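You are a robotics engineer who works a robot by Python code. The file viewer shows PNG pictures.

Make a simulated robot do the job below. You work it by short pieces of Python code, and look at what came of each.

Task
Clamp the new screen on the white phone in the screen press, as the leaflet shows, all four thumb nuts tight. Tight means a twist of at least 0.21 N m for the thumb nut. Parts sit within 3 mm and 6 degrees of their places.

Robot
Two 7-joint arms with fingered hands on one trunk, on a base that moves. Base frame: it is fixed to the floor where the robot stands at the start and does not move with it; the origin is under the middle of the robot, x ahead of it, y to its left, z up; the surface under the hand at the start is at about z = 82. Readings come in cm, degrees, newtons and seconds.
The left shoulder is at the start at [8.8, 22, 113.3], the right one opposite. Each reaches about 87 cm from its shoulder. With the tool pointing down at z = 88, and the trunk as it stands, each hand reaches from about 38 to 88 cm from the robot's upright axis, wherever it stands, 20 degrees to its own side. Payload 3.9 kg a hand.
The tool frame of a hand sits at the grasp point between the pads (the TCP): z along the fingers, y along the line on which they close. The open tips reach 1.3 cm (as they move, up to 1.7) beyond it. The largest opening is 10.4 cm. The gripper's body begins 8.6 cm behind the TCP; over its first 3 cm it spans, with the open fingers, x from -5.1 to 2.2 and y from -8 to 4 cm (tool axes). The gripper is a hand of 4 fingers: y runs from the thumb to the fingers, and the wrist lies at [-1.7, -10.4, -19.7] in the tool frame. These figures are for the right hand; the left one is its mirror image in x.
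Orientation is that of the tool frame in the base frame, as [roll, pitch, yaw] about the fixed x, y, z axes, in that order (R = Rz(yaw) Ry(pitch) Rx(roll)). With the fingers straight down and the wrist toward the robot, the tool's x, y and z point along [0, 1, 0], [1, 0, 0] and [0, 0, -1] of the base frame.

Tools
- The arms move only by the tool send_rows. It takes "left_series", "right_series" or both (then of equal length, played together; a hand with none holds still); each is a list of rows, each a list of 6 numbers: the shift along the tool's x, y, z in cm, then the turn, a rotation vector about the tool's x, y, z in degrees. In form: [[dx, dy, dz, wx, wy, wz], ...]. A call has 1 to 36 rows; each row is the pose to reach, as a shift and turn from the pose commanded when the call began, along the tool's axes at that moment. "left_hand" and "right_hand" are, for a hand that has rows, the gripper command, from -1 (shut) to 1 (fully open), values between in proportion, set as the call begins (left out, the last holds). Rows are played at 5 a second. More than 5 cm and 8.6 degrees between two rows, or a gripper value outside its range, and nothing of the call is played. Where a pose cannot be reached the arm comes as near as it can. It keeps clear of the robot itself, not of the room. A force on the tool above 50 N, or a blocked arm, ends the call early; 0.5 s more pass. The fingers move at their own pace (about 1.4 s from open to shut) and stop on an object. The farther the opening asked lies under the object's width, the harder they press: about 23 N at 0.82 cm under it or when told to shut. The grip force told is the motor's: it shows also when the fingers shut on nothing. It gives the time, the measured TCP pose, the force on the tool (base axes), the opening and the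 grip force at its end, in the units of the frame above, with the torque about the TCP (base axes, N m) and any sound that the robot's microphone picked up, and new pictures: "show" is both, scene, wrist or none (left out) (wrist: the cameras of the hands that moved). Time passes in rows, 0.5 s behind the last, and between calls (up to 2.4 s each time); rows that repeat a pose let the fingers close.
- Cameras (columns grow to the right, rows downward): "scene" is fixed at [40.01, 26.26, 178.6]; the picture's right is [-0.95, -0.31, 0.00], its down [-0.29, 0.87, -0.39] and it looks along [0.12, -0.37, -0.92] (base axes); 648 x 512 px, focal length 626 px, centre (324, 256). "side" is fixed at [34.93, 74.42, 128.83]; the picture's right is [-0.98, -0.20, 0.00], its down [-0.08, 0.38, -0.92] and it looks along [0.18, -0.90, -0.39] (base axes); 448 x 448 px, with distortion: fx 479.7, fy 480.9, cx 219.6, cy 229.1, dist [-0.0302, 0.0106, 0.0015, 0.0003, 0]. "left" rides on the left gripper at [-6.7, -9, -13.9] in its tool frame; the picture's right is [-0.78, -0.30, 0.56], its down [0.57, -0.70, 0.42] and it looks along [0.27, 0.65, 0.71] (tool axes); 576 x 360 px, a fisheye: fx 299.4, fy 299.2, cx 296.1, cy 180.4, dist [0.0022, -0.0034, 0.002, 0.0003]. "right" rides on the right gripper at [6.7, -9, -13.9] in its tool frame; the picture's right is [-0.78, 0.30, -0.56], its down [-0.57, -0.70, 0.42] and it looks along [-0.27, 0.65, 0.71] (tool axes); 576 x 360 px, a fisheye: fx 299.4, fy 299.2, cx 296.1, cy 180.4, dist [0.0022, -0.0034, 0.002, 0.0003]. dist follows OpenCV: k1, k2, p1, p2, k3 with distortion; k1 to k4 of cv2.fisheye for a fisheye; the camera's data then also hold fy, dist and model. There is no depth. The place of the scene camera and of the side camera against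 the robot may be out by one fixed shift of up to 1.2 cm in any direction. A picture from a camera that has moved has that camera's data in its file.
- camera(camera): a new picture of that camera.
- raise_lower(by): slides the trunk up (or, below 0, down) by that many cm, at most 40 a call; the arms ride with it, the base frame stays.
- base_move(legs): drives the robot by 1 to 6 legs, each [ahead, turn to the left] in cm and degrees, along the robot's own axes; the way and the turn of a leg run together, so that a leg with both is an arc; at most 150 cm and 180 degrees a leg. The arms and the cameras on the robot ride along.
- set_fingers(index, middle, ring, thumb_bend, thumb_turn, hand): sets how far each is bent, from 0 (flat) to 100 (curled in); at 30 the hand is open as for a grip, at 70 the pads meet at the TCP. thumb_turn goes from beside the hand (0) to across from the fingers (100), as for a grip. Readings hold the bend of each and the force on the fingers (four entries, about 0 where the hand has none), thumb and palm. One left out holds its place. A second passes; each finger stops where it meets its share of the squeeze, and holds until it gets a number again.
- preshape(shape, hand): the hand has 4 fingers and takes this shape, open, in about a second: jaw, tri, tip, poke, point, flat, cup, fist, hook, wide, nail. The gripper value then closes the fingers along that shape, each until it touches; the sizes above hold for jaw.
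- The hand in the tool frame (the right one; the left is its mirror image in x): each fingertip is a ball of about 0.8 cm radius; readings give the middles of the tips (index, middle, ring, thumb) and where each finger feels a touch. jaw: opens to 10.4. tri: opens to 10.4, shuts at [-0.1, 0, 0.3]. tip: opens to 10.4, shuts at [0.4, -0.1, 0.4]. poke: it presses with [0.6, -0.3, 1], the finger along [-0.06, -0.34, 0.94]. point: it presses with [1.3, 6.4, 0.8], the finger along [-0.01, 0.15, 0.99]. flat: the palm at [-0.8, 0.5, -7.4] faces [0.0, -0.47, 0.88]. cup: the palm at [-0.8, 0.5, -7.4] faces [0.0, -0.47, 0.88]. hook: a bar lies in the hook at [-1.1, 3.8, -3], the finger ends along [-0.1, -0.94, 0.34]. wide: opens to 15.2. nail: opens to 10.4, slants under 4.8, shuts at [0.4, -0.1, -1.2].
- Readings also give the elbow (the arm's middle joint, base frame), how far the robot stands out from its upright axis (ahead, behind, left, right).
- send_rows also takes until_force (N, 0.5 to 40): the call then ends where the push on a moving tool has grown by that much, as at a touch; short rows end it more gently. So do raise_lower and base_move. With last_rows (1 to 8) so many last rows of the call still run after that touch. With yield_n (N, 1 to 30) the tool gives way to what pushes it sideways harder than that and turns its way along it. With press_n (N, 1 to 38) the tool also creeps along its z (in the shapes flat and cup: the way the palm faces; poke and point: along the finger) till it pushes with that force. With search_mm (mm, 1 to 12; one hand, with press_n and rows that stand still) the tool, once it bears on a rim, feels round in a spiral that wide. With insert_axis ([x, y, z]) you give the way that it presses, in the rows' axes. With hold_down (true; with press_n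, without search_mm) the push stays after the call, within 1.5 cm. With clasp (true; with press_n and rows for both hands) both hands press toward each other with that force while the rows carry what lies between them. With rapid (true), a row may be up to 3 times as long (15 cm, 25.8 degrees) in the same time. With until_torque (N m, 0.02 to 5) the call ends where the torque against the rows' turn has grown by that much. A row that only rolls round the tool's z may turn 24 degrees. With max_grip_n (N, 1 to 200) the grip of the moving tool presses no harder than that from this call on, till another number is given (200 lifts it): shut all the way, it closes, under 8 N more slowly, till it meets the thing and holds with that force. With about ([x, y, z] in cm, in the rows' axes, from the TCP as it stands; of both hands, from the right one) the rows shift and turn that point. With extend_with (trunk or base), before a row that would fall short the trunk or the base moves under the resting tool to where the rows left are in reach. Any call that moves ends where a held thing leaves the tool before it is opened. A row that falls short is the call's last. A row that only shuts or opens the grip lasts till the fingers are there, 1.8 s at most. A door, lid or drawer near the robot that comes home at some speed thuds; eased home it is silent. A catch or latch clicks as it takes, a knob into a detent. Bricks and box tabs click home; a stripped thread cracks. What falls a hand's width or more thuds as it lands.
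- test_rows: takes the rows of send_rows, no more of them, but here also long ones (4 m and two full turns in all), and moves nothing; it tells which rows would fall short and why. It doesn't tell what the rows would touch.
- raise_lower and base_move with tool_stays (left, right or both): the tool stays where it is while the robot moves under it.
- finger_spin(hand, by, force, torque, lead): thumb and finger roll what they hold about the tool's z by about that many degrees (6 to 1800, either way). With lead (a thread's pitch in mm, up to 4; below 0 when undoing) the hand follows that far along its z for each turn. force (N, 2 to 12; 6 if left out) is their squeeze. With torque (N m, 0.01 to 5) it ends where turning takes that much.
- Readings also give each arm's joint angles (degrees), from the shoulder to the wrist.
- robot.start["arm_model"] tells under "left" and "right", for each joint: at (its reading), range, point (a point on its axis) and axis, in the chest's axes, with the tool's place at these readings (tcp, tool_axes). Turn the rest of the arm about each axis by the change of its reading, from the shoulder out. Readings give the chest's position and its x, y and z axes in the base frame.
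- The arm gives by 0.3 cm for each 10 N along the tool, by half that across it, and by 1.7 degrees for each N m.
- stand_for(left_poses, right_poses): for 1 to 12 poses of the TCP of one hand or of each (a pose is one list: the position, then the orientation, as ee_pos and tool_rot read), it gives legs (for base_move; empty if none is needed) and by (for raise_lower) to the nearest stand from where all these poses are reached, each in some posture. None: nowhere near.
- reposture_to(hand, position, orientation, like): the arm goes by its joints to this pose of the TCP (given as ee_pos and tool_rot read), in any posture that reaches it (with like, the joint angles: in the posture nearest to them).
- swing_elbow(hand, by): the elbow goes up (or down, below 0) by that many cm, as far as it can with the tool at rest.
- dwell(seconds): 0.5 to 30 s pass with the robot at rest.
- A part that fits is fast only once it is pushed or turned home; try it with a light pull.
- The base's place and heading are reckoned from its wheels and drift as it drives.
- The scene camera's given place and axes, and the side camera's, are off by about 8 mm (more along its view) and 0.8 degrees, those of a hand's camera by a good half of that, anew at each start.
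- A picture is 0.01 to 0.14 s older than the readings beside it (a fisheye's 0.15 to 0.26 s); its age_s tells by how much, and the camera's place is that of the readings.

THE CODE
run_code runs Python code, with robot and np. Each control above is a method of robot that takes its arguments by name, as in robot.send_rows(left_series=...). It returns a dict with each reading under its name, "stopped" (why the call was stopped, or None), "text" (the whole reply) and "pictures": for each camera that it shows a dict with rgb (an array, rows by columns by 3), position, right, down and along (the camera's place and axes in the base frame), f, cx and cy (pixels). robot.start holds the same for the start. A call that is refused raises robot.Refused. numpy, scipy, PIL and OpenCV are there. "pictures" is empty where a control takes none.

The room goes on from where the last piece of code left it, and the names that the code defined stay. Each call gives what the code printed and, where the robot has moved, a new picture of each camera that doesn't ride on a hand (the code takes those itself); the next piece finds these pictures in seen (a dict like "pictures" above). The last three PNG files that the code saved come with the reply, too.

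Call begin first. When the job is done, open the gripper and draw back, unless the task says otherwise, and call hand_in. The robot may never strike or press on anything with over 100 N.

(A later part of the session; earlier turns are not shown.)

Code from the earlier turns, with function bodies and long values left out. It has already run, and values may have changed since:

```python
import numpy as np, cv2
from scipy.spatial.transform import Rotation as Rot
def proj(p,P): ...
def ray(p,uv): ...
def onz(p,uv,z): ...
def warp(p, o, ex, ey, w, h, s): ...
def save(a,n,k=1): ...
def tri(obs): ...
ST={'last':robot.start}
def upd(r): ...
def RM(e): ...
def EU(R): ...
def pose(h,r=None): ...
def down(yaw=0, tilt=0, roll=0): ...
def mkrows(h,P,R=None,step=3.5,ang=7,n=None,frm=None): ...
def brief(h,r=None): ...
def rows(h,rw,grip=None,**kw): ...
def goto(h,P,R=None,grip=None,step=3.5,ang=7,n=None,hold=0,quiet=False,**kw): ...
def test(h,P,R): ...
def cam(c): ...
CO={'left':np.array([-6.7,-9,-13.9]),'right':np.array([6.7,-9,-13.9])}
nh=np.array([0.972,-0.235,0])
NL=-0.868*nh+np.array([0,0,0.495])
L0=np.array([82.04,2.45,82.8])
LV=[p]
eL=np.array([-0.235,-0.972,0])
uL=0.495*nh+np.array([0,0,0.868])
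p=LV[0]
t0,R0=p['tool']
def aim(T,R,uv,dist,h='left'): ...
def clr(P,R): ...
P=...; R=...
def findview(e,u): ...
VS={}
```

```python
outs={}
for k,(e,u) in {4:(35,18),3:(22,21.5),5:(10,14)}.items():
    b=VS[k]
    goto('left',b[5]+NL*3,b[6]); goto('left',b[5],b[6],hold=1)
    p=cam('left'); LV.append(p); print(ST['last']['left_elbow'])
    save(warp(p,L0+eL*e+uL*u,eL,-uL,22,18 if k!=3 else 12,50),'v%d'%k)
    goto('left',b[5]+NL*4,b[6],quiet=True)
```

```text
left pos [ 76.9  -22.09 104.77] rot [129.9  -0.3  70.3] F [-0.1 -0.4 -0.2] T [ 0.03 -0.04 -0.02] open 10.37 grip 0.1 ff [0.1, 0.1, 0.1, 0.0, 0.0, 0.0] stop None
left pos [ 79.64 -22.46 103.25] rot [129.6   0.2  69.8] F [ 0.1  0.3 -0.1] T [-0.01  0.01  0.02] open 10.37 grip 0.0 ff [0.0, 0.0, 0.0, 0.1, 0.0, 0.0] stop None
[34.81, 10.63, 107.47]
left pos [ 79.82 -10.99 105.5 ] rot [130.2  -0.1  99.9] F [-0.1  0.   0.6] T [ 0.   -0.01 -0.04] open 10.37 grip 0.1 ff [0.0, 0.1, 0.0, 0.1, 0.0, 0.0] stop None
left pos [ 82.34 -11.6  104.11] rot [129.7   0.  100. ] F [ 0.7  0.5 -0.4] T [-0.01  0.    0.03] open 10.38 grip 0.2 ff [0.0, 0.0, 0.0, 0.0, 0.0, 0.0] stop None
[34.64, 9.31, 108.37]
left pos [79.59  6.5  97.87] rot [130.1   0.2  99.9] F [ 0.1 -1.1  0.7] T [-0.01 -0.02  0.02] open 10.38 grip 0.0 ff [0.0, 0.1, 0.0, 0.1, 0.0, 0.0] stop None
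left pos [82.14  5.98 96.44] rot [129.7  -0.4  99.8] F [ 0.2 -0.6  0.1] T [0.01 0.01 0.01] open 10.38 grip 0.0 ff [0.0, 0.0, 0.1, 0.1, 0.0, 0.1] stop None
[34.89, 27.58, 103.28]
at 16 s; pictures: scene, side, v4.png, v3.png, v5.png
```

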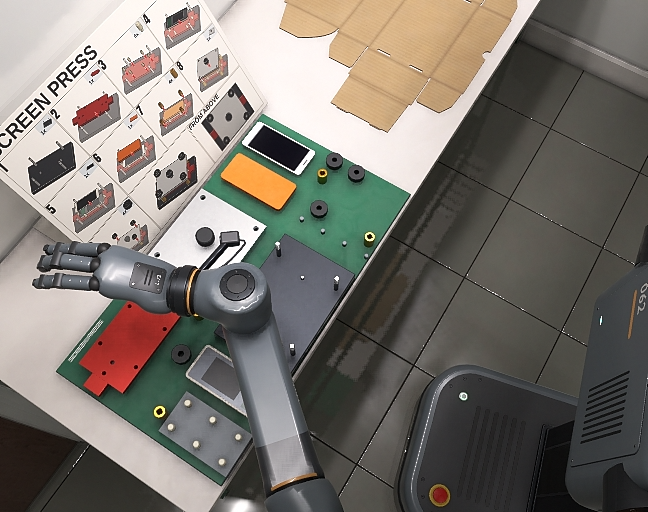

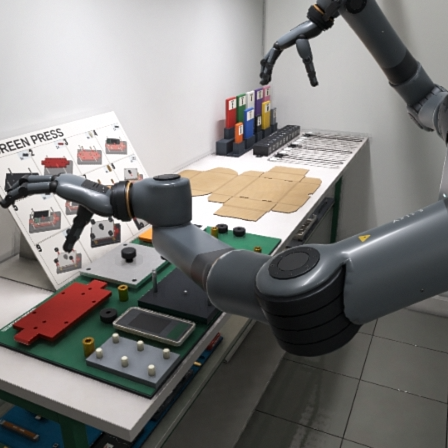

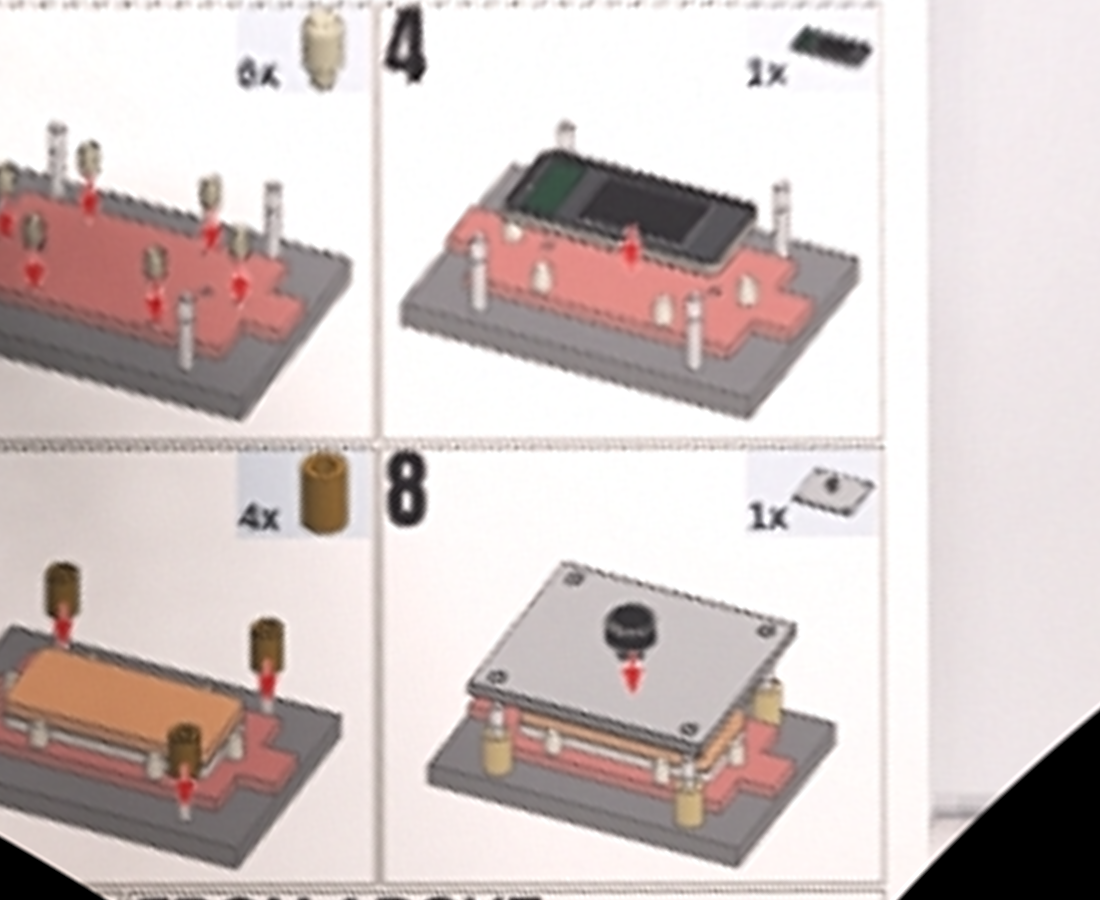

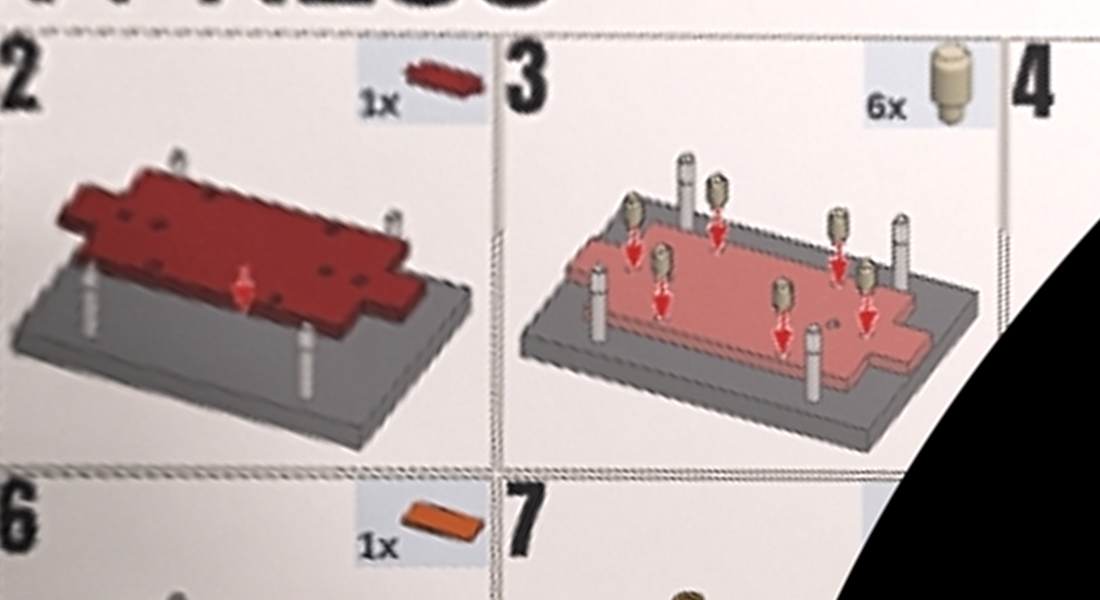

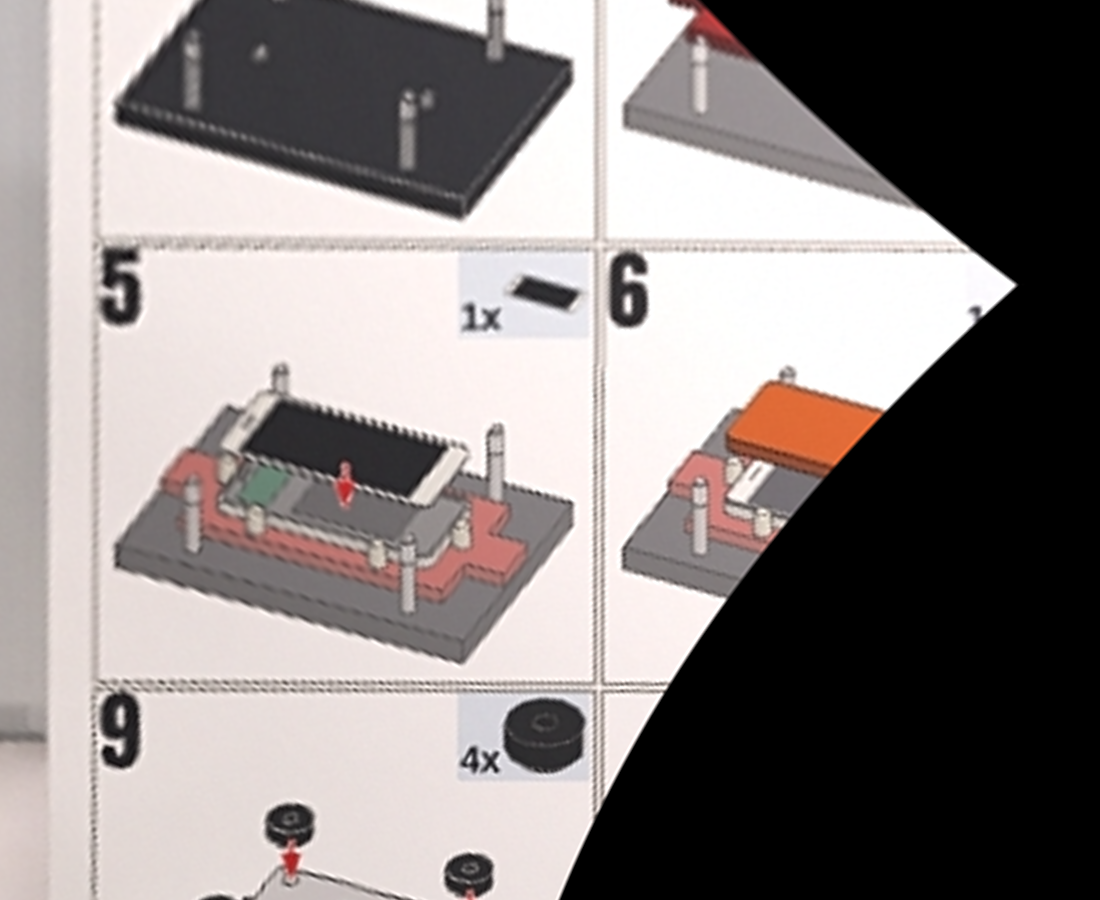

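```python
goto('left',[68,10,104],down(-14,-15))
MV=[]
specs=[((74,12),-14,0,27),((62,16),-14,10,25),((57,-2),-14,5,27),((72,-9),-30,-5,27),((66,-26),-40,-5,28),((53,-22),-45,5,26),((58,-3),-55,0,30),((66,8),-55,0,30),((66,6),20,0,30),((58,-4),15,0,28)]
for (x,y),yaw,tilt,dist in specs:
    R=down(yaw,tilt); P=aim([x,y,83],R,(455,215),dist+4)
    t=test('left',P,R)
    print(P,round(clr(P,R),1),t[:70].replace('\n',' '))
```

```text
left pos [ 67.85  10.12 104.  ] rot [165.   -0.1  76. ] F [ 0.1 -0.4 -0.7] T [0.02 0.01 0.02] open 10.38 grip 0.0 ff [0.1, 0.0, 0.0, 0.0, 0.0, 0.0] stop None
[75.17 21.8  98.2 ] 10.2 every row is in reach left fingertips at the last pose, as now bent (b
[66.02 24.89 96.22] 17.2 every row is in reach left fingertips at the last pose, as now bent (b
[59.46  7.48 98.25] 20.4 every row is in reach left fingertips at the last pose, as now bent (b
[74.68  0.76 98.03] 5.6 every row is in reach left fingertips at the last pose, as now bent (b
[ 70.09 -16.52  98.94] 6.1 every row is in reach left fingertips at the last pose, as now bent (b
[ 60.1  -15.39  97.28] 13.4 every row is in reach left fingertips at the last pose, as now bent (b
[ 64.99   4.61 101.01] 15.4 every row is in reach left fingertips at the last pose, as now bent (b
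[ 72.99  15.61 101.01] 10.9 every row is in reach left fingertips at the last pose, as now bent (b
[ 60.46  14.72 101.01] 22.5 every row is in reach left fingertips at the last pose, as now bent (b
[53.93  5.15 99.14] 25.0 every row is in reach left fingertips at the last pose, as now bent (b
at 18 s; pictures: scene, side
```

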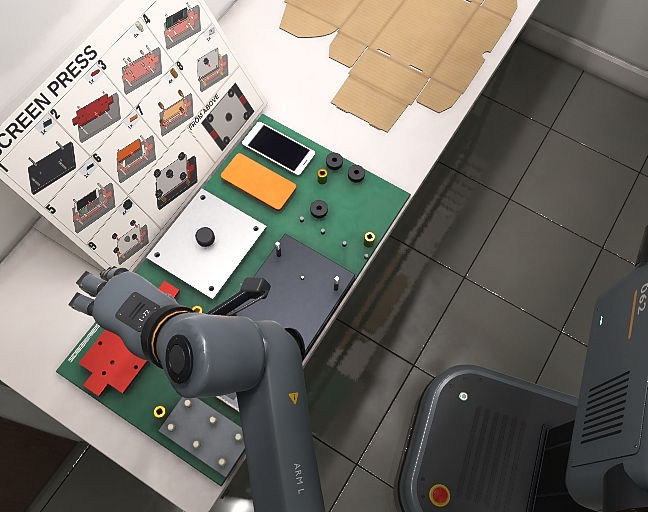

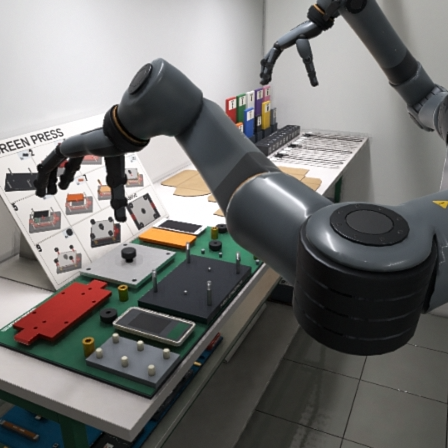

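```python
def look(h,w=0.6):
    upd(robot.dwell(seconds=w)); return cam(h)
for (x,y),yaw,tilt,dist in specs:
    R=down(yaw,tilt); P=aim([x,y,83],R,(455,215),dist+4)
    goto('left',P,R,quiet=True); MV.append(look('left'))
    print(pose('left')[0]-P, ST['last']['chest position'])
UU=np.array([-0.235,-0.972,0]); VV=np.array([0.972,-0.235,0])
save(np.vstack([np.hstack([MV[i]['rgb'][:,240:] for i in range(k,k+5)]) for k in (0,5)]),'a')
save(warp(MV[1],[64,15,83],UU,-VV,28,34,32),'b')
save(warp(MV[5],[58,-20,83],UU,-VV,30,34,32),'c')
```

```text
[ 0.05  0.13 -0.02] [0.04, -0.02, 112.83]
[ 0.17 -0.31 -0.13] [-0.08, -0.08, 113.38]
[-0.21  0.1   0.18] [-0.01, -0.0, 113.18]
[ 0.14 -0.07  0.02] [0.05, 0.06, 113.48]
[ 0.06 -0.01  0.06] [0.02, 0.08, 113.74]
[-0.07 -0.06  0.04] [0.04, 0.03, 113.28]
[-0.11  0.11  0.02] [0.08, -0.05, 113.66]
[0.09 0.02 0.01] [0.06, -0.03, 113.66]
[ 0.05 -0.06 -0.05] [-0.01, -0.09, 112.84]
[ 0.07 -0.03 -0.09] [-0.0, -0.09, 112.43]
at 39 s; pictures: scene, side, a.png, b.png, c.png
```

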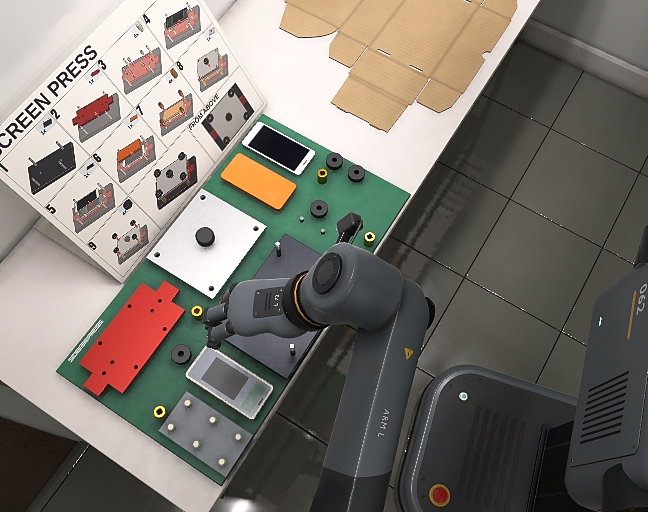

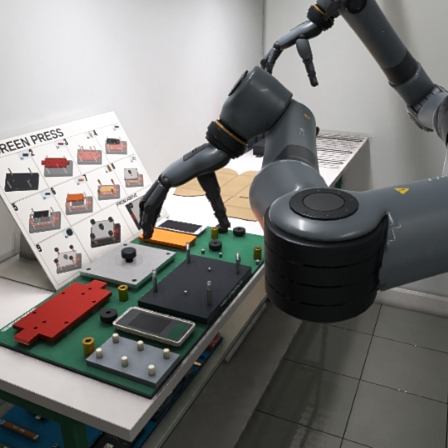

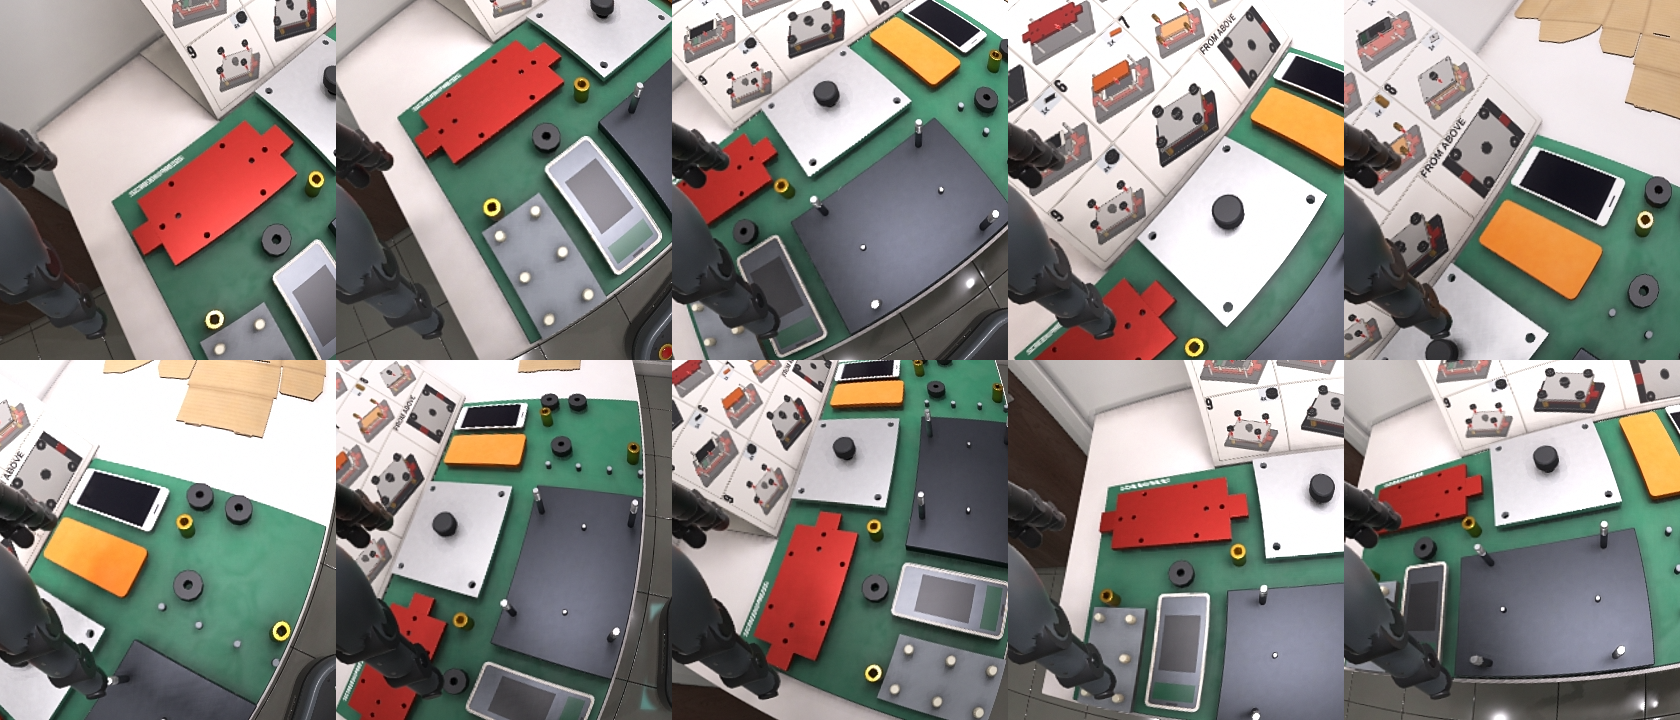

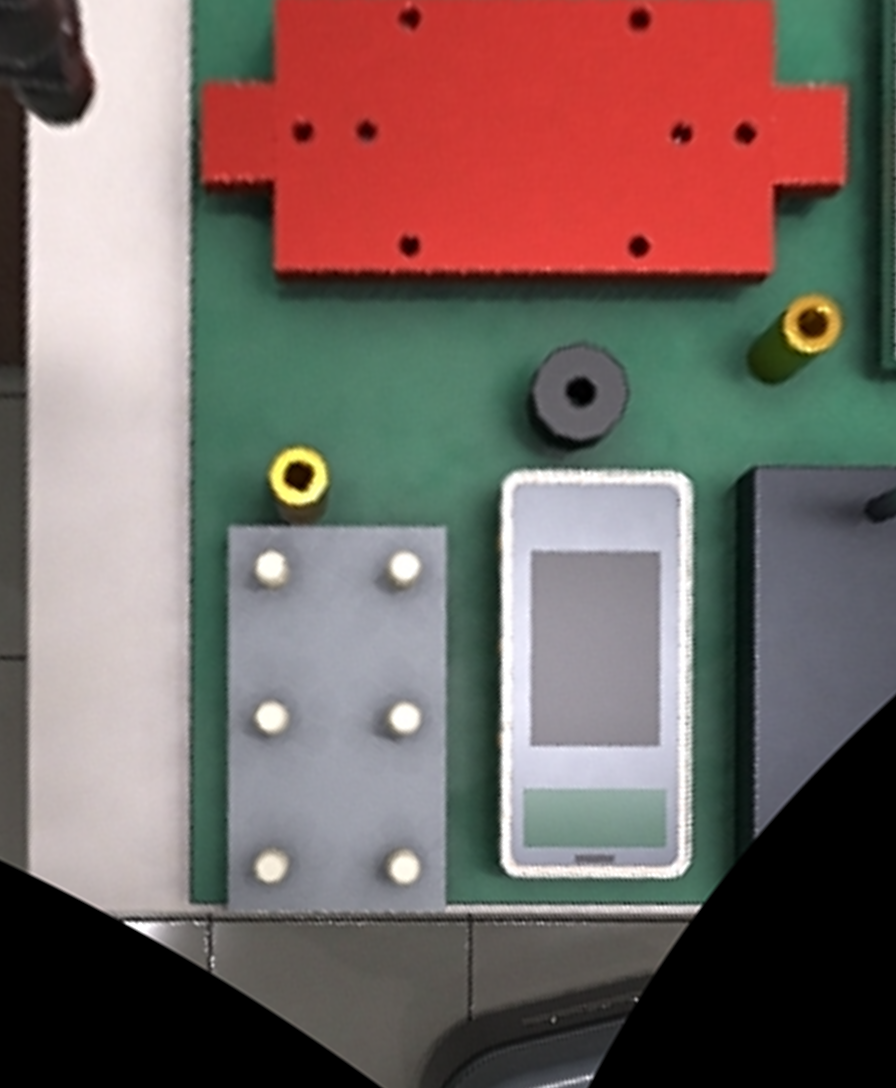

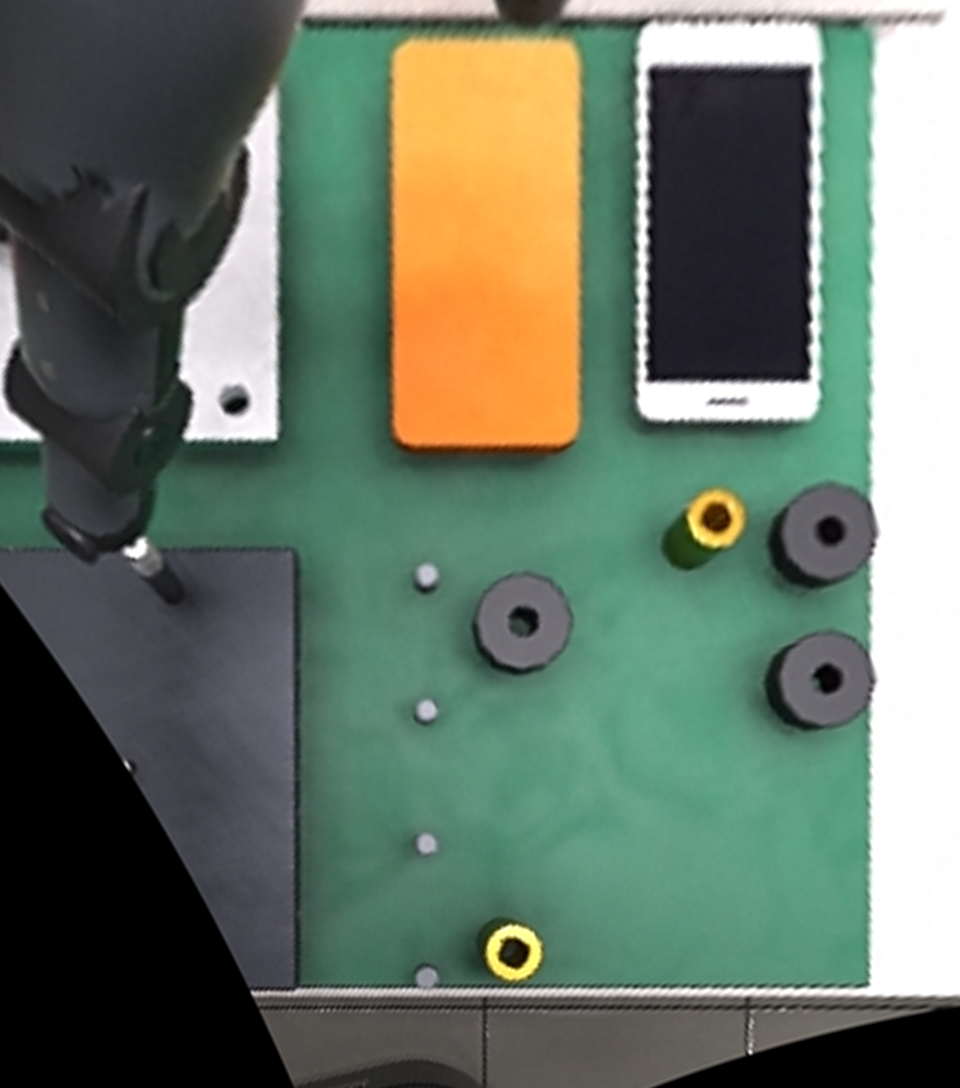

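```python
def camR(p): return np.stack([p['right'],p['down'],p['along']],1)
for p in MV+LV:
    t,R=p['tool']; print(R.T@(p['position']-t), Rot.from_matrix(R.T@camR(p)).as_euler('xyz',degrees=True), p['age_s'])
r1=robot.dwell(seconds=0.5); r2=robot.dwell(seconds=0.5)
print(r1['left_ee_pos'],r2['left_ee_pos'],r1['left_tool_rot'],r2['left_tool_rot'])
print(r2['text'])
```

```text
[ -6.63  -8.92 -13.86] [  30.78  -33.82 -159.11] 0.169
[ -6.55  -9.03 -14.17] [  30.77  -33.85 -159.18] 0.192
[ -6.7   -8.82 -14.1 ] [  30.58  -33.88 -159.07] 0.184
[ -6.8   -9.04 -13.85] [  30.76  -33.89 -159.2 ] 0.192
[ -6.71  -9.02 -14.2 ] [  30.65  -33.93 -159.16] 0.184
[ -6.74  -9.1  -13.94] [  30.82  -33.79 -159.25] 0.173
[ -6.61  -8.89 -14.05] [  30.71  -33.89 -159.19] 0.181
[ -6.79  -8.97 -13.96] [  30.76  -33.98 -159.09] 0.188
[ -6.59  -9.01 -13.85] [  30.91  -33.91 -159.32] 0.183
[ -6.57  -9.05 -14.01] [  30.89  -33.76 -159.19] 0.173
[ -6.7   -9.05 -13.9 ] [  30.81  -33.99 -159.18] 0.186
[ -6.77  -9.02 -13.92] [  30.7   -33.74 -159.15] 0.189
[ -6.53  -8.93 -13.9 ] [  30.85  -33.74 -159.16] 0.17
[ -6.85  -8.86 -14.04] [  30.69  -33.84 -159.13] 0.166
[54.0, 5.12, 99.04] [54.0, 5.12, 99.05] [179.7, -0.3, 105.1] [179.7, -0.3, 105.1]
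clock: 40.0
left_ee_pos: [54.0, 5.12, 99.05]
left_tool_rot: [179.7, -0.3, 105.1]
left_ft_force: [-0.3, -0.5, -0.5]
left_mean force: [-0.21, 0.09, -0.13]
left_torque: [-0.01, 0.03, -0.03]
left_opening: 10.38
left_gripper_force: 0.1
left_shape: jaw
left_bend: [30.0, 30.0, 30.0, 30.0, 98.0]
left_finger forces: [0.0, 0.0, 0.1, 0.0, 0.0, 0.0]
left_fingertips: [[-1.2, 5.92, 0.31], [1.11, 6.05, 0.38], [3.5, 5.98, -0.09], [-0.01, -6.02, 0.05]]
left_joint angles: [71.0, 50.1, -61.0, 124.5, 50.3, -102.9, 95.5]
left_elbow: [33.7, 36.95, 111.23]
right_ee_pos: [41.88, -45.08, 115.99]
right_tool_rot: [179.8, 0.0, 80.2]
right_ft_force: [-0.5, -0.5, 0.3]
right_mean force: [0.44, 0.39, -0.03]
right_torque: [0.0, 0.02, -0.01]
right_opening: 10.36
right_gripper_force: 0.0
right_shape: jaw
right_bend: [30.0, 30.0, 30.0, 30.0, 98.0]
right_finger forces: [0.0, 0.1, 0.0, 0.0, 0.1, 0.1]
right_fingertips: [[1.22, 5.87, 0.42], [-1.07, 5.99, 0.41], [-3.52, 6.0, -0.02], [-0.07, -6.02, 0.15]]
right_joint angles: [-4.1, 80.5, 49.4, 123.5, 83.7, -103.1, 32.5]
right_elbow: [7.98, -51.13, 109.77]
trunk travel left (down, up): [-58.1, 35.9]
robot x, y, heading: [0.06, 0.04, 0.1]
stands out: [61.3, 23.5, 43.4, 58.0]
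chest position: [-0.0, -0.1, 112.43]
chest axes: [[1.0, 0.0, -0.0001], [0.0, 1.0, 0.0001], [0.0001, -0.0001, 1.0]]
at 40 s; pictures: scene, side
```

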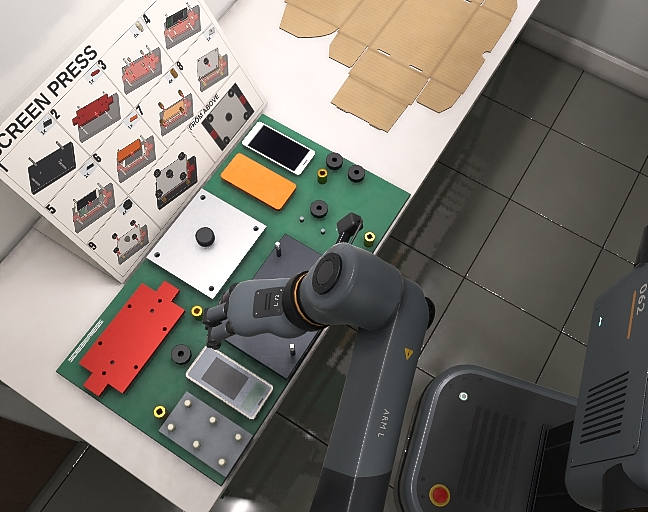

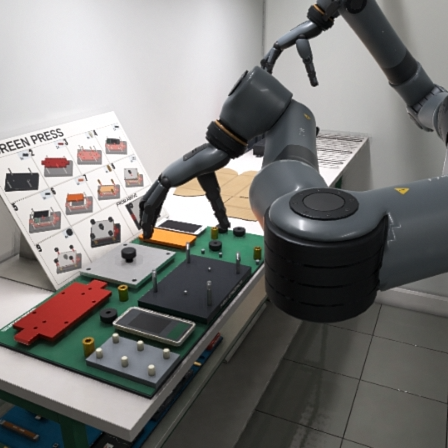

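```python
lib3=r'''
from scipy.optimize import least_squares
from scipy import ndimage as ndi
def camR(p): return np.stack([p['right'],p['down'],p['along']],1)
def withpose(p,c,Rc):
    q=dict(p); q['position']=np.array(c); q['right'],q['down'],q['along']=Rc[:,0],Rc[:,1],Rc[:,2]; return q
def rv(w): return Rot.from_rotvec(w,degrees=True).as_matrix()
def chan(im,kind):
    im=im.astype(np.float32)
    if kind=='red': return -im[...,0]
    if kind=='dark': return -im.mean(-1)
    if kind=='bright': return im.mean(-1)
    if kind=='blue': return im[...,2]
    if kind=='yel': return im[...,0]-im[...,2]*0.5
def find(p,X,kind,r,win=0.7,s=30,r2=None):
    r2=r2 or r*1.7
    W=2*(win+r2+0.1); W=np.ceil(W*s/2)*2/s
    uv=proj(p,X)
    if not(4<uv[0]<p['rgb'].shape[1]-5 and 4<uv[1]<p['rgb'].shape[0]-5): return None
    im=chan(warp(p,X,UU,-VV,W+1e-6,W+1e-6,s),kind)
    n=int(r2*s)+1; i,j=np.meshgrid(np.arange(-n,n+1),np.arange(-n,n+1)); d=np.hypot(i,j)/s
    a=np.clip((r-d)*s+.5,0,1); b=np.clip((r2-d)*s+.5,0,1)-a
    K=(a/a.sum()-b/b.sum()).astype(np.float32)
    c=cv2.filter2D(im,-1,K); m=im.shape[0]/2
    ii,jj=np.meshgrid(np.arange(im.shape[1]),np.arange(im.shape[0]))
    cc=np.where(np.hypot(ii-m,jj-m)<win*s,c,-1e9); y,x=np.unravel_index(cc.argmax(),cc.shape)
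    f=lambda a,b,c:0.5*(a-c)/(a-2*b+c-1e-9)
    dx=np.clip(f(c[y,x-1],c[y,x],c[y,x+1]),-1,1); dy=np.clip(f(c[y-1,x],c[y,x],c[y+1,x]),-1,1)
    Y=np.asarray(X)+UU*(x+dx-m)/s-VV*(y+dy-m)/s
    return proj(p,Y),float(c[y,x]),Y
def sheet(views,F,obs=None,W=2.4,s=25,names=None):
    names=names or list(F); rowsi=[]
    for vi,p in enumerate(views):
        row=[]
        for k in names:
            im=warp(p,F[k][0],UU,-VV,W,W,s).copy()
            if obs is not None and (vi,k) in obs:
                Y=onz(p,obs[vi,k],F[k][0][2])-F[k][0]; cv2.circle(im,(int(round(W*s/2+Y@UU*s)),int(round(W*s/2-Y@VV*s))),2,(0,255,255),-1)
            row.append(im)
        rowsi.append(np.hstack(row))
    return np.vstack(rowsi)
'''
open('lib3.py','w').write(lib3); exec(lib3)
def fromwarp(o,px,c,s): return np.array(o,float)+UU*(px[0]-c[0])/s-VV*(px[1]-c[1])/s
F={}
for i,px in enumerate([(409,18),(639,18),(302,131),(366,130),(681,133),(745,132),(409,245),(638,245)]):
    F['r%d'%i]=[fromwarp([64,15,83],px,(448,544),32),'red',0.3]
for i,px in enumerate([(270,567),(404,567),(270,716),(404,717),(270,865),(403,866)]):
    X=fromwarp([64,15,83],px,(448,544),32); F['p%d'%i]=[onz(MV[1],proj(MV[1],X),84.3),'bright',0.42]
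for i,px in enumerate([(426,575),(426,710),(426,843)]):
    X=fromwarp([58,-20,83],px,(480,544),32); F['g%d'%i]=[X,'blue',0.3]
for i,px in enumerate([(1226-1008+240,149),(1311-1008+240,199),(1152-1008+240,236),(1228-1008+240,307)]):
    F['t%d'%i]=[onz(MV[3],px,83),'dark',0.38]
for i,px in enumerate([(863-672+240,247),(941-672+240,189)]):
    F['d%d'%i]=[onz(MV[2],px,84.2),'bright',0.2]
# mask of the own hand (jaw, open)
hm=np.zeros((360,576),np.uint8); cv2.fillPoly(hm,[np.array([(0,100),(215,100),(305,150),(305,185),(280,200),(310,260),(355,310),(355,360),(0,360)])],1)
def detect(views,F,win,thr=25,mask=hm):
    obs={}
    for vi,p in enumerate(views):
        for k,(X,kind,r) in F.items():
            o=find(p,X,kind,r,win)
            if o is None or o[1]<thr: continue
            u,v=o[0]
            if not(3<u<572 and 3<v<356) or mask[int(v),int(u)]: continue
            obs[vi,k]=o[0]
    return obs
obs=detect(MV,F,0.9)
save(sheet(MV,F,obs),'a')
```

```text
at 40 s; pictures: a.png
```

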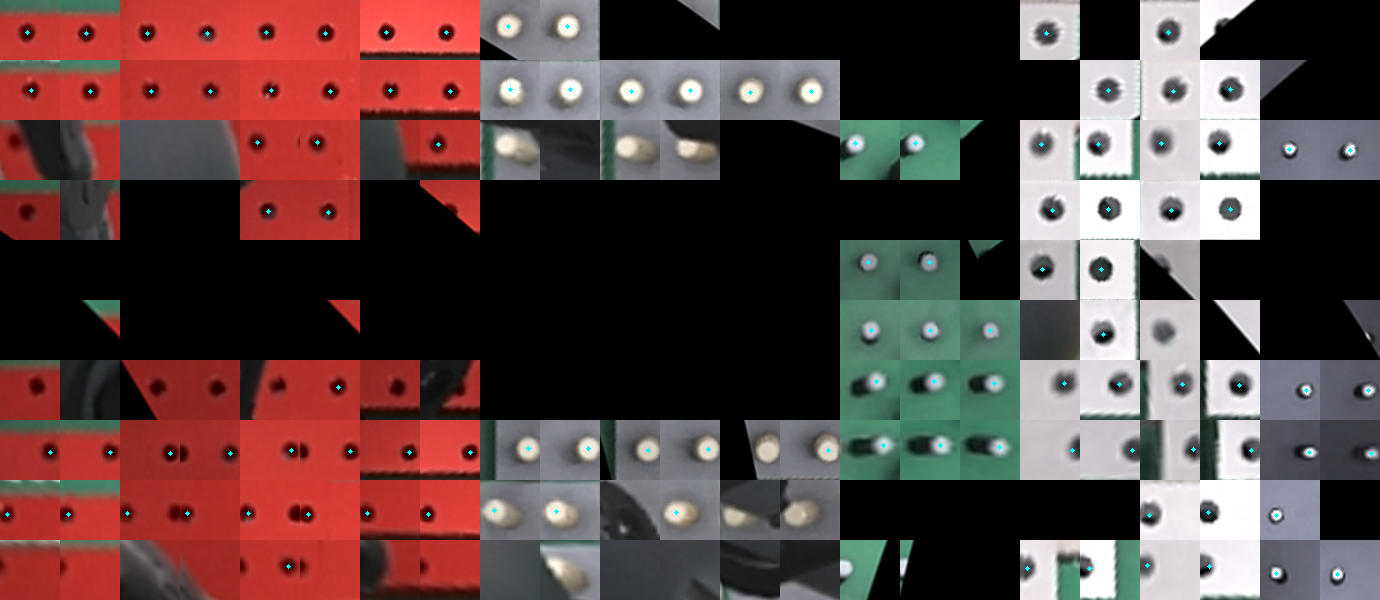

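```python
lib4=r'''
HE={}   # hand -> (pos in tool, R cam in tool)
NOM={}
def toolest(p):
    # mean of the reading and of what the camera's data say
    t,R=p['tool']; c0,R0=NOM[p['hand']]
    R2=camR(p)@R0.T; u,_,vt=np.linalg.svd(R2); R2=u@vt
    Rm=R@rv(Rot.from_matrix(R.T@R2).as_rotvec(degrees=True)*0.5)
    t2=np.asarray(p['position'])-Rm@c0
    return (t+t2)/2,Rm
def cal(p,tool=None):
    t,R=tool or toolest(p); c,Rc=HE[p['hand']]
    q=withpose(p,t+R@c,R@Rc); q['T']=(t,R); return q
def BA(views,F,obs,free_he=('left',),fixed=(),sp=0.06,sr=0.1,spx=0.35,verbose=True):
    cnt={k:sum(1 for (v,kk) in obs if kk==k) for k in F}
    names=[k for k in F if cnt[k]>=2 and k not in fixed]; nv=len(views); nhh=len(free_he)
    T=[toolest(p) for p in views]
    byv=[[k for (v,k) in obs if v==vi and (k in names or k in fixed)] for vi in range(nv)]
    def unpack(x):
        he=dict(HE)
        for i,h in enumerate(free_he): he[h]=(NOM[h][0]+x[6*i:6*i+3],NOM[h][1]@rv(x[6*i+3:6*i+6]))
        dv=x[6*nhh:6*nhh+6*nv].reshape(-1,6); pts={k:F[k][0] for k in fixed}; pts.update(zip(names,x[6*nhh+6*nv:].reshape(-1,3)))
        cams=[]
        for p,(t,R),d in zip(views,T,dv):
            R2=R@rv(d[3:]); c,Rc=he[p['hand']]; q=withpose(p,t+d[:3]+R2@c,R2@Rc); q['T']=(t+d[:3],R2); cams.append(q)
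        return he,dv,pts,cams
    def res(x,split=False):
        he,dv,pts,cams=unpack(x); e=[]
        for vi,ks in enumerate(byv):
            if ks: e.append(proj(cams[vi],np.array([pts[k] for k in ks]))-np.array([obs[vi,k] for k in ks]))
        e=np.vstack(e)
        if split: return e
        n=np.linalg.norm(e,axis=1,keepdims=True)/spx; w=np.sqrt(np.log1p((n/1.5)**2+1e-12))*1.5/(n+1e-6)
        return np.r_[(e*w/spx).ravel(),(dv/np.array([sp]*3+[sr]*3)).ravel(),x[:6*nhh]/0.6]
    x0=np.concatenate([np.r_[HE[h][0]-NOM[h][0],Rot.from_matrix(NOM[h][1].T@HE[h][1]).as_rotvec(degrees=True)] for h in free_he]+[np.zeros(6*nv)]+[F[k][0] for k in names])
    s=least_squares(res,x0,max_nfev=40); he,dv,pts,cams=unpack(s.x); e=res(s.x,True)
    HE.update(he)
    for k in names: F[k][0]=pts[k]
    C=np.linalg.pinv(s.jac.T@s.jac)
    if verbose:
        print('px median',np.median(np.linalg.norm(e,axis=1)).round(2),'n',len(e),'he',s.x[:6*nhh],'+-',np.sqrt(np.diag(C))[:6*nhh]); print('view rms',dv.std(0))
    return cams,dv
O=np.array([56.,-3.,0])
def M(X): X=np.asarray(X)-O; return np.stack([X@UU,X@VV,X[...,2]],-1)
def Wd(u,v,z): return O+UU*u+VV*v+np.array([0,0,z])
'''
open('lib4.py','w').write(lib4); exec(lib4)
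UU=UU/np.linalg.norm(UU); VV=VV/np.linalg.norm(VV)
cs=np.mean([p['tool'][1].T@(p['position']-p['tool'][0]) for p in MV+LV],0)
Rc=Rot.from_matrix([p['tool'][1].T@camR(p) for p in MV+LV]).mean().as_matrix()
NOM['left']=(cs,Rc); HE['left']=NOM['left']; print(cs)
cams,dv=BA(MV,F,obs)
obs=detect(cams,F,0.45); cams,dv=BA(MV,F,obs)
obs=detect(cams,F,0.3); cams,dv=BA(MV,F,obs); print(dv)
for k in F: print(k,M(F[k][0]))
save(sheet(cams,F,obs),'a')
```

```text
[ -6.68  -8.98 -13.98]
px median 0.12 n 106 he [-0.   -0.61 -0.71 -0.4   0.56  0.03] +- [0.08 0.09 0.27 0.13 0.14 0.1 ]
view rms [0.03 0.04 0.02 0.03 0.03 0.04]
px median 0.09 n 111 he [ 0.03 -0.67 -0.73 -0.36  0.59  0.01] +- [0.08 0.08 0.27 0.12 0.14 0.1 ]
view rms [0.03 0.05 0.02 0.03 0.04 0.03]
px median 0.09 n 111 he [ 0.03 -0.67 -0.73 -0.36  0.59  0.01] +- [0.08 0.08 0.27 0.12 0.14 0.1 ]
view rms [0.03 0.05 0.02 0.03 0.04 0.03]
[[ 0.02 -0.09 -0.02 -0.02 -0.05  0.01]
 [ 0.01  0.07  0.01 -0.01  0.04  0.01]
 [-0.01 -0.   -0.    0.   -0.03 -0.  ]
 [-0.02  0.04  0.01  0.02  0.01  0.02]
 [-0.03 -0.   -0.01  0.01 -0.01  0.01]
 [ 0.07 -0.    0.03 -0.03  0.04 -0.  ]
 [-0.02 -0.02 -0.    0.   -0.04  0.02]
 [-0.01  0.01 -0.06  0.09  0.05 -0.06]
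 [ 0.    0.04  0.01 -0.02  0.03 -0.04]
 [-0.02 -0.05  0.03 -0.03 -0.05  0.05]]
r0 [-20.53  18.57  84.23]
r1 [-13.52  18.55  84.26]
r2 [-23.78  15.09  84.3 ]
r3 [-21.84  15.1   84.32]
r4 [-12.23  15.09  84.32]
r5 [-10.28  15.09  84.29]
r6 [-20.54  11.65  84.28]
r7 [-13.53  11.66  84.27]
p0 [-24.73   1.77  85.  ]
p1 [-20.72   1.76  84.95]
p2 [-24.73  -2.73  85.06]
p3 [-20.73  -2.74  84.93]
p4 [-24.83  -6.33  84.3 ]
p5 [-20.73  -7.28  84.77]
g0 [14.    4.3  83.67]
g1 [13.99  0.09 83.67]
g2 [13.98 -4.11 83.67]
t0 [ 8.1  20.23 84.31]
t1 [ 8.08  9.45 84.27]
t2 [-4.3  20.29 84.23]
t3 [-4.32  9.48 84.23]
d0 [-4.82 -1.78 84.91]
d1 [ 4.79 -1.78 84.93]
at 40 s; pictures: a.png
```

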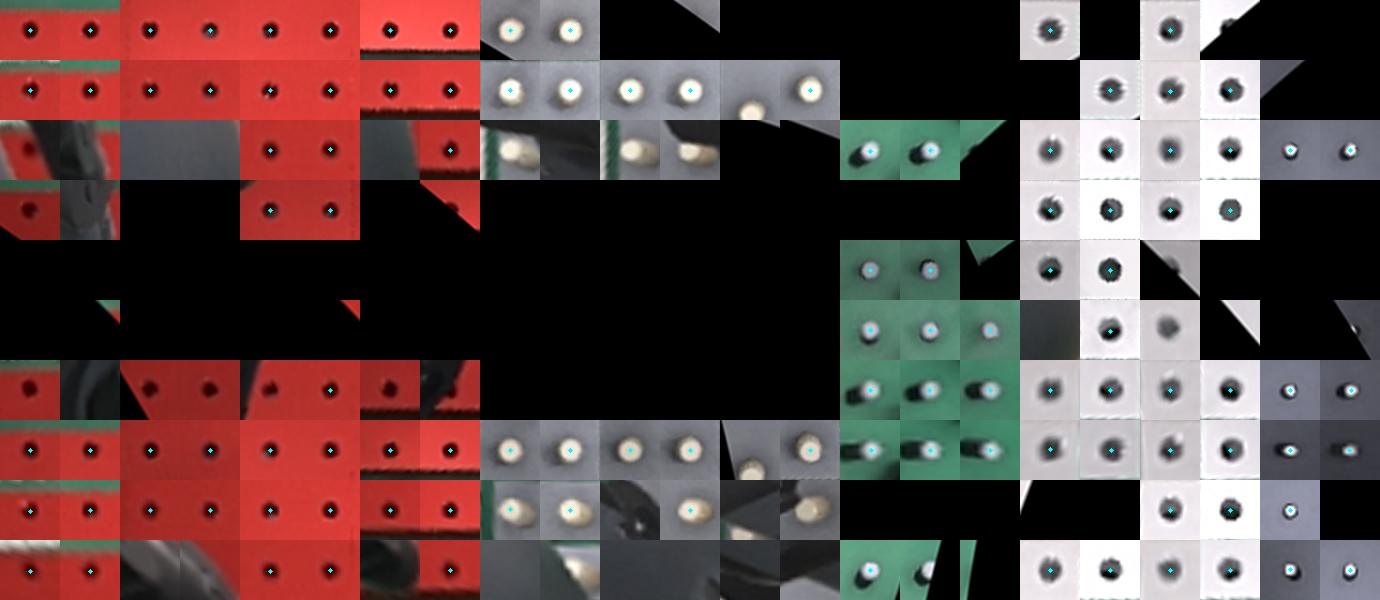

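```python
F['p4'][0]=Wd(-24.73,-7.25,85.0); F['p5'][0]=Wd(-20.73,-7.25,85.0)
def lowest(h,P,R):
    s=1 if h=='right' else -1
    pts=[[s*x,y,z] for x in(-5.1,2.5) for y,z in ((7.5,1.2),(-6.9,1.2))]+[[s*6.7,-9,-13.9],[-s*1.7,-10.4,-19.7]]
    z=[(P+R@np.array(t))[2] for t in pts]; return min(min(z[:4]),z[4]-3,z[5]-5)
specsL=[((-2,6),-14,-40,0,(470,260),30),((-18,8),-14,-40,0,(470,260),30),((-2,6),-14,-10,30,(455,215),32),((-8,8),-14,-10,-25,(455,215),32),((2,4),-40,-25,-25,(455,215),32),((-16,4),10,-20,30,(455,215),32),((-20,2),-14,10,-15,(455,215),30)]
for (u,v),yaw,tilt,roll,uv,dist in specsL:
    R=down(yaw,tilt,roll); P=aim(Wd(u,v,84),R,uv,dist)
    print(P,round(clr(P,R),1),round(lowest('left',P,R),1),test('left',P,R)[:90].replace('\n',' '))
```

```text
[57.22  7.67 98.04] 25.8 92.7 every row is in reach left fingertips at the last pose, as now bent (base frame): [[61.4, 
[62.92 22.75 98.04] 24.1 92.7 every row is in reach left fingertips at the last pose, as now bent (base frame): [[67.1, 
[ 57.74  -0.81 102.36] 22.3 98.9 every row is in reach left fingertips at the last pose, as now bent (base frame): [[63.2, 
[66.22 19.02 94.01] 14.4 89.6 every row is in reach left fingertips at the last pose, as now bent (base frame): [[71.4, 
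[65.1   9.96 92.8 ] 13.0 86.9 every row is in reach left fingertips at the last pose, as now bent (base frame): [[68.2, 
[ 55.74  10.72 101.24] 26.4 96.7 every row is in reach left fingertips at the last pose, as now bent (base frame): [[61.6, 
[66.84 28.38 95.25] 16.4 91.5 every row is in reach left fingertips at the last pose, as now bent (base frame): [[72.1,
at 40 s; pictures: scene, side
```

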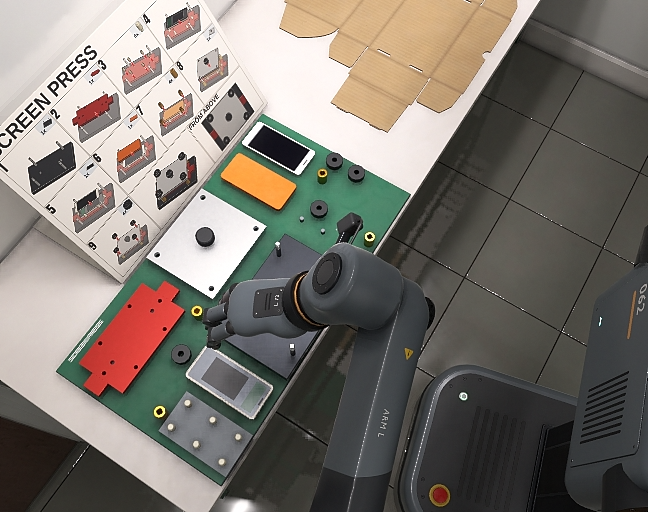

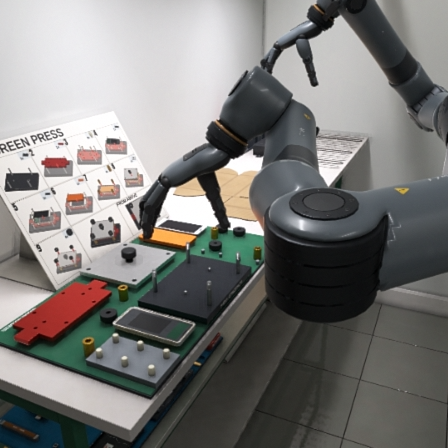

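```python
for (u,v),yaw,tilt,roll,uv,dist in specsL:
    R=down(yaw,tilt,roll)
    while True:
        P=aim(Wd(u,v,84),R,uv,dist)
        if lowest('left',P,R)>94: break
        dist+=1
    goto('left',pose('left')[0]+[0,0,2],quiet=True)
    goto('left',P+[0,0,2],R,quiet=True); goto('left',P,R,quiet=True); MV.append(look('left'))
goto('left',[58,30,108],down(-14,-10))
cams=[cal(p) for p in MV]
obs=detect(cams,F,0.5); cams,dv=BA(MV,F,obs)
obs=detect(cams,F,0.3); cams,dv=BA(MV,F,obs)
for k in F: print(k,M(F[k][0]))
save(np.vstack([np.hstack([MV[i]['rgb'][:,240:] for i in ks]) for ks in ((10,11,12,13),(14,15,16,16))]),'a')
```

```text
left pos [ 58.13  29.91 107.92] rot [169.7  -0.4  75.8] F [-0.2 -0.3  0. ] T [-0.02  0.01 -0.03] open 10.38 grip 0.1 ff [0.0, 0.1, 0.0, 0.0, 0.0, 0.1] stop None
px median 0.11 n 222 he [-0.01 -0.71 -0.8  -0.31  0.46  0.01] +- [0.05 0.05 0.07 0.08 0.08 0.07]
view rms [0.04 0.04 0.03 0.04 0.04 0.03]
px median 0.11 n 221 he [-0.01 -0.71 -0.8  -0.31  0.46  0.01] +- [0.05 0.05 0.07 0.08 0.08 0.07]
view rms [0.03 0.04 0.03 0.04 0.04 0.03]
r0 [-20.51  18.51  84.47]
r1 [-13.52  18.5   84.46]
r2 [-23.76  15.08  84.47]
r3 [-21.82  15.09  84.45]
r4 [-12.23  15.06  84.47]
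r5 [-10.29  15.07  84.45]
r6 [-20.53  11.64  84.46]
r7 [-13.53  11.64  84.43]
p0 [-24.7    1.77  85.12]
p1 [-20.7    1.76  85.12]
p2 [-24.7   -2.73  85.07]
p3 [-20.7   -2.74  85.08]
p4 [-24.72  -7.22  85.1 ]
p5 [-20.71  -7.23  85.09]
g0 [13.98  4.31 83.78]
g1 [13.98  0.11 83.76]
g2 [13.97 -4.09 83.78]
t0 [ 8.09 20.23 84.43]
t1 [ 8.07  9.45 84.4 ]
t2 [-4.32 20.24 84.43]
t3 [-4.32  9.47 84.4 ]
d0 [-4.81 -1.77 85.02]
d1 [ 4.78 -1.78 85.02]
at 71 s; pictures: scene, side, a.png
```

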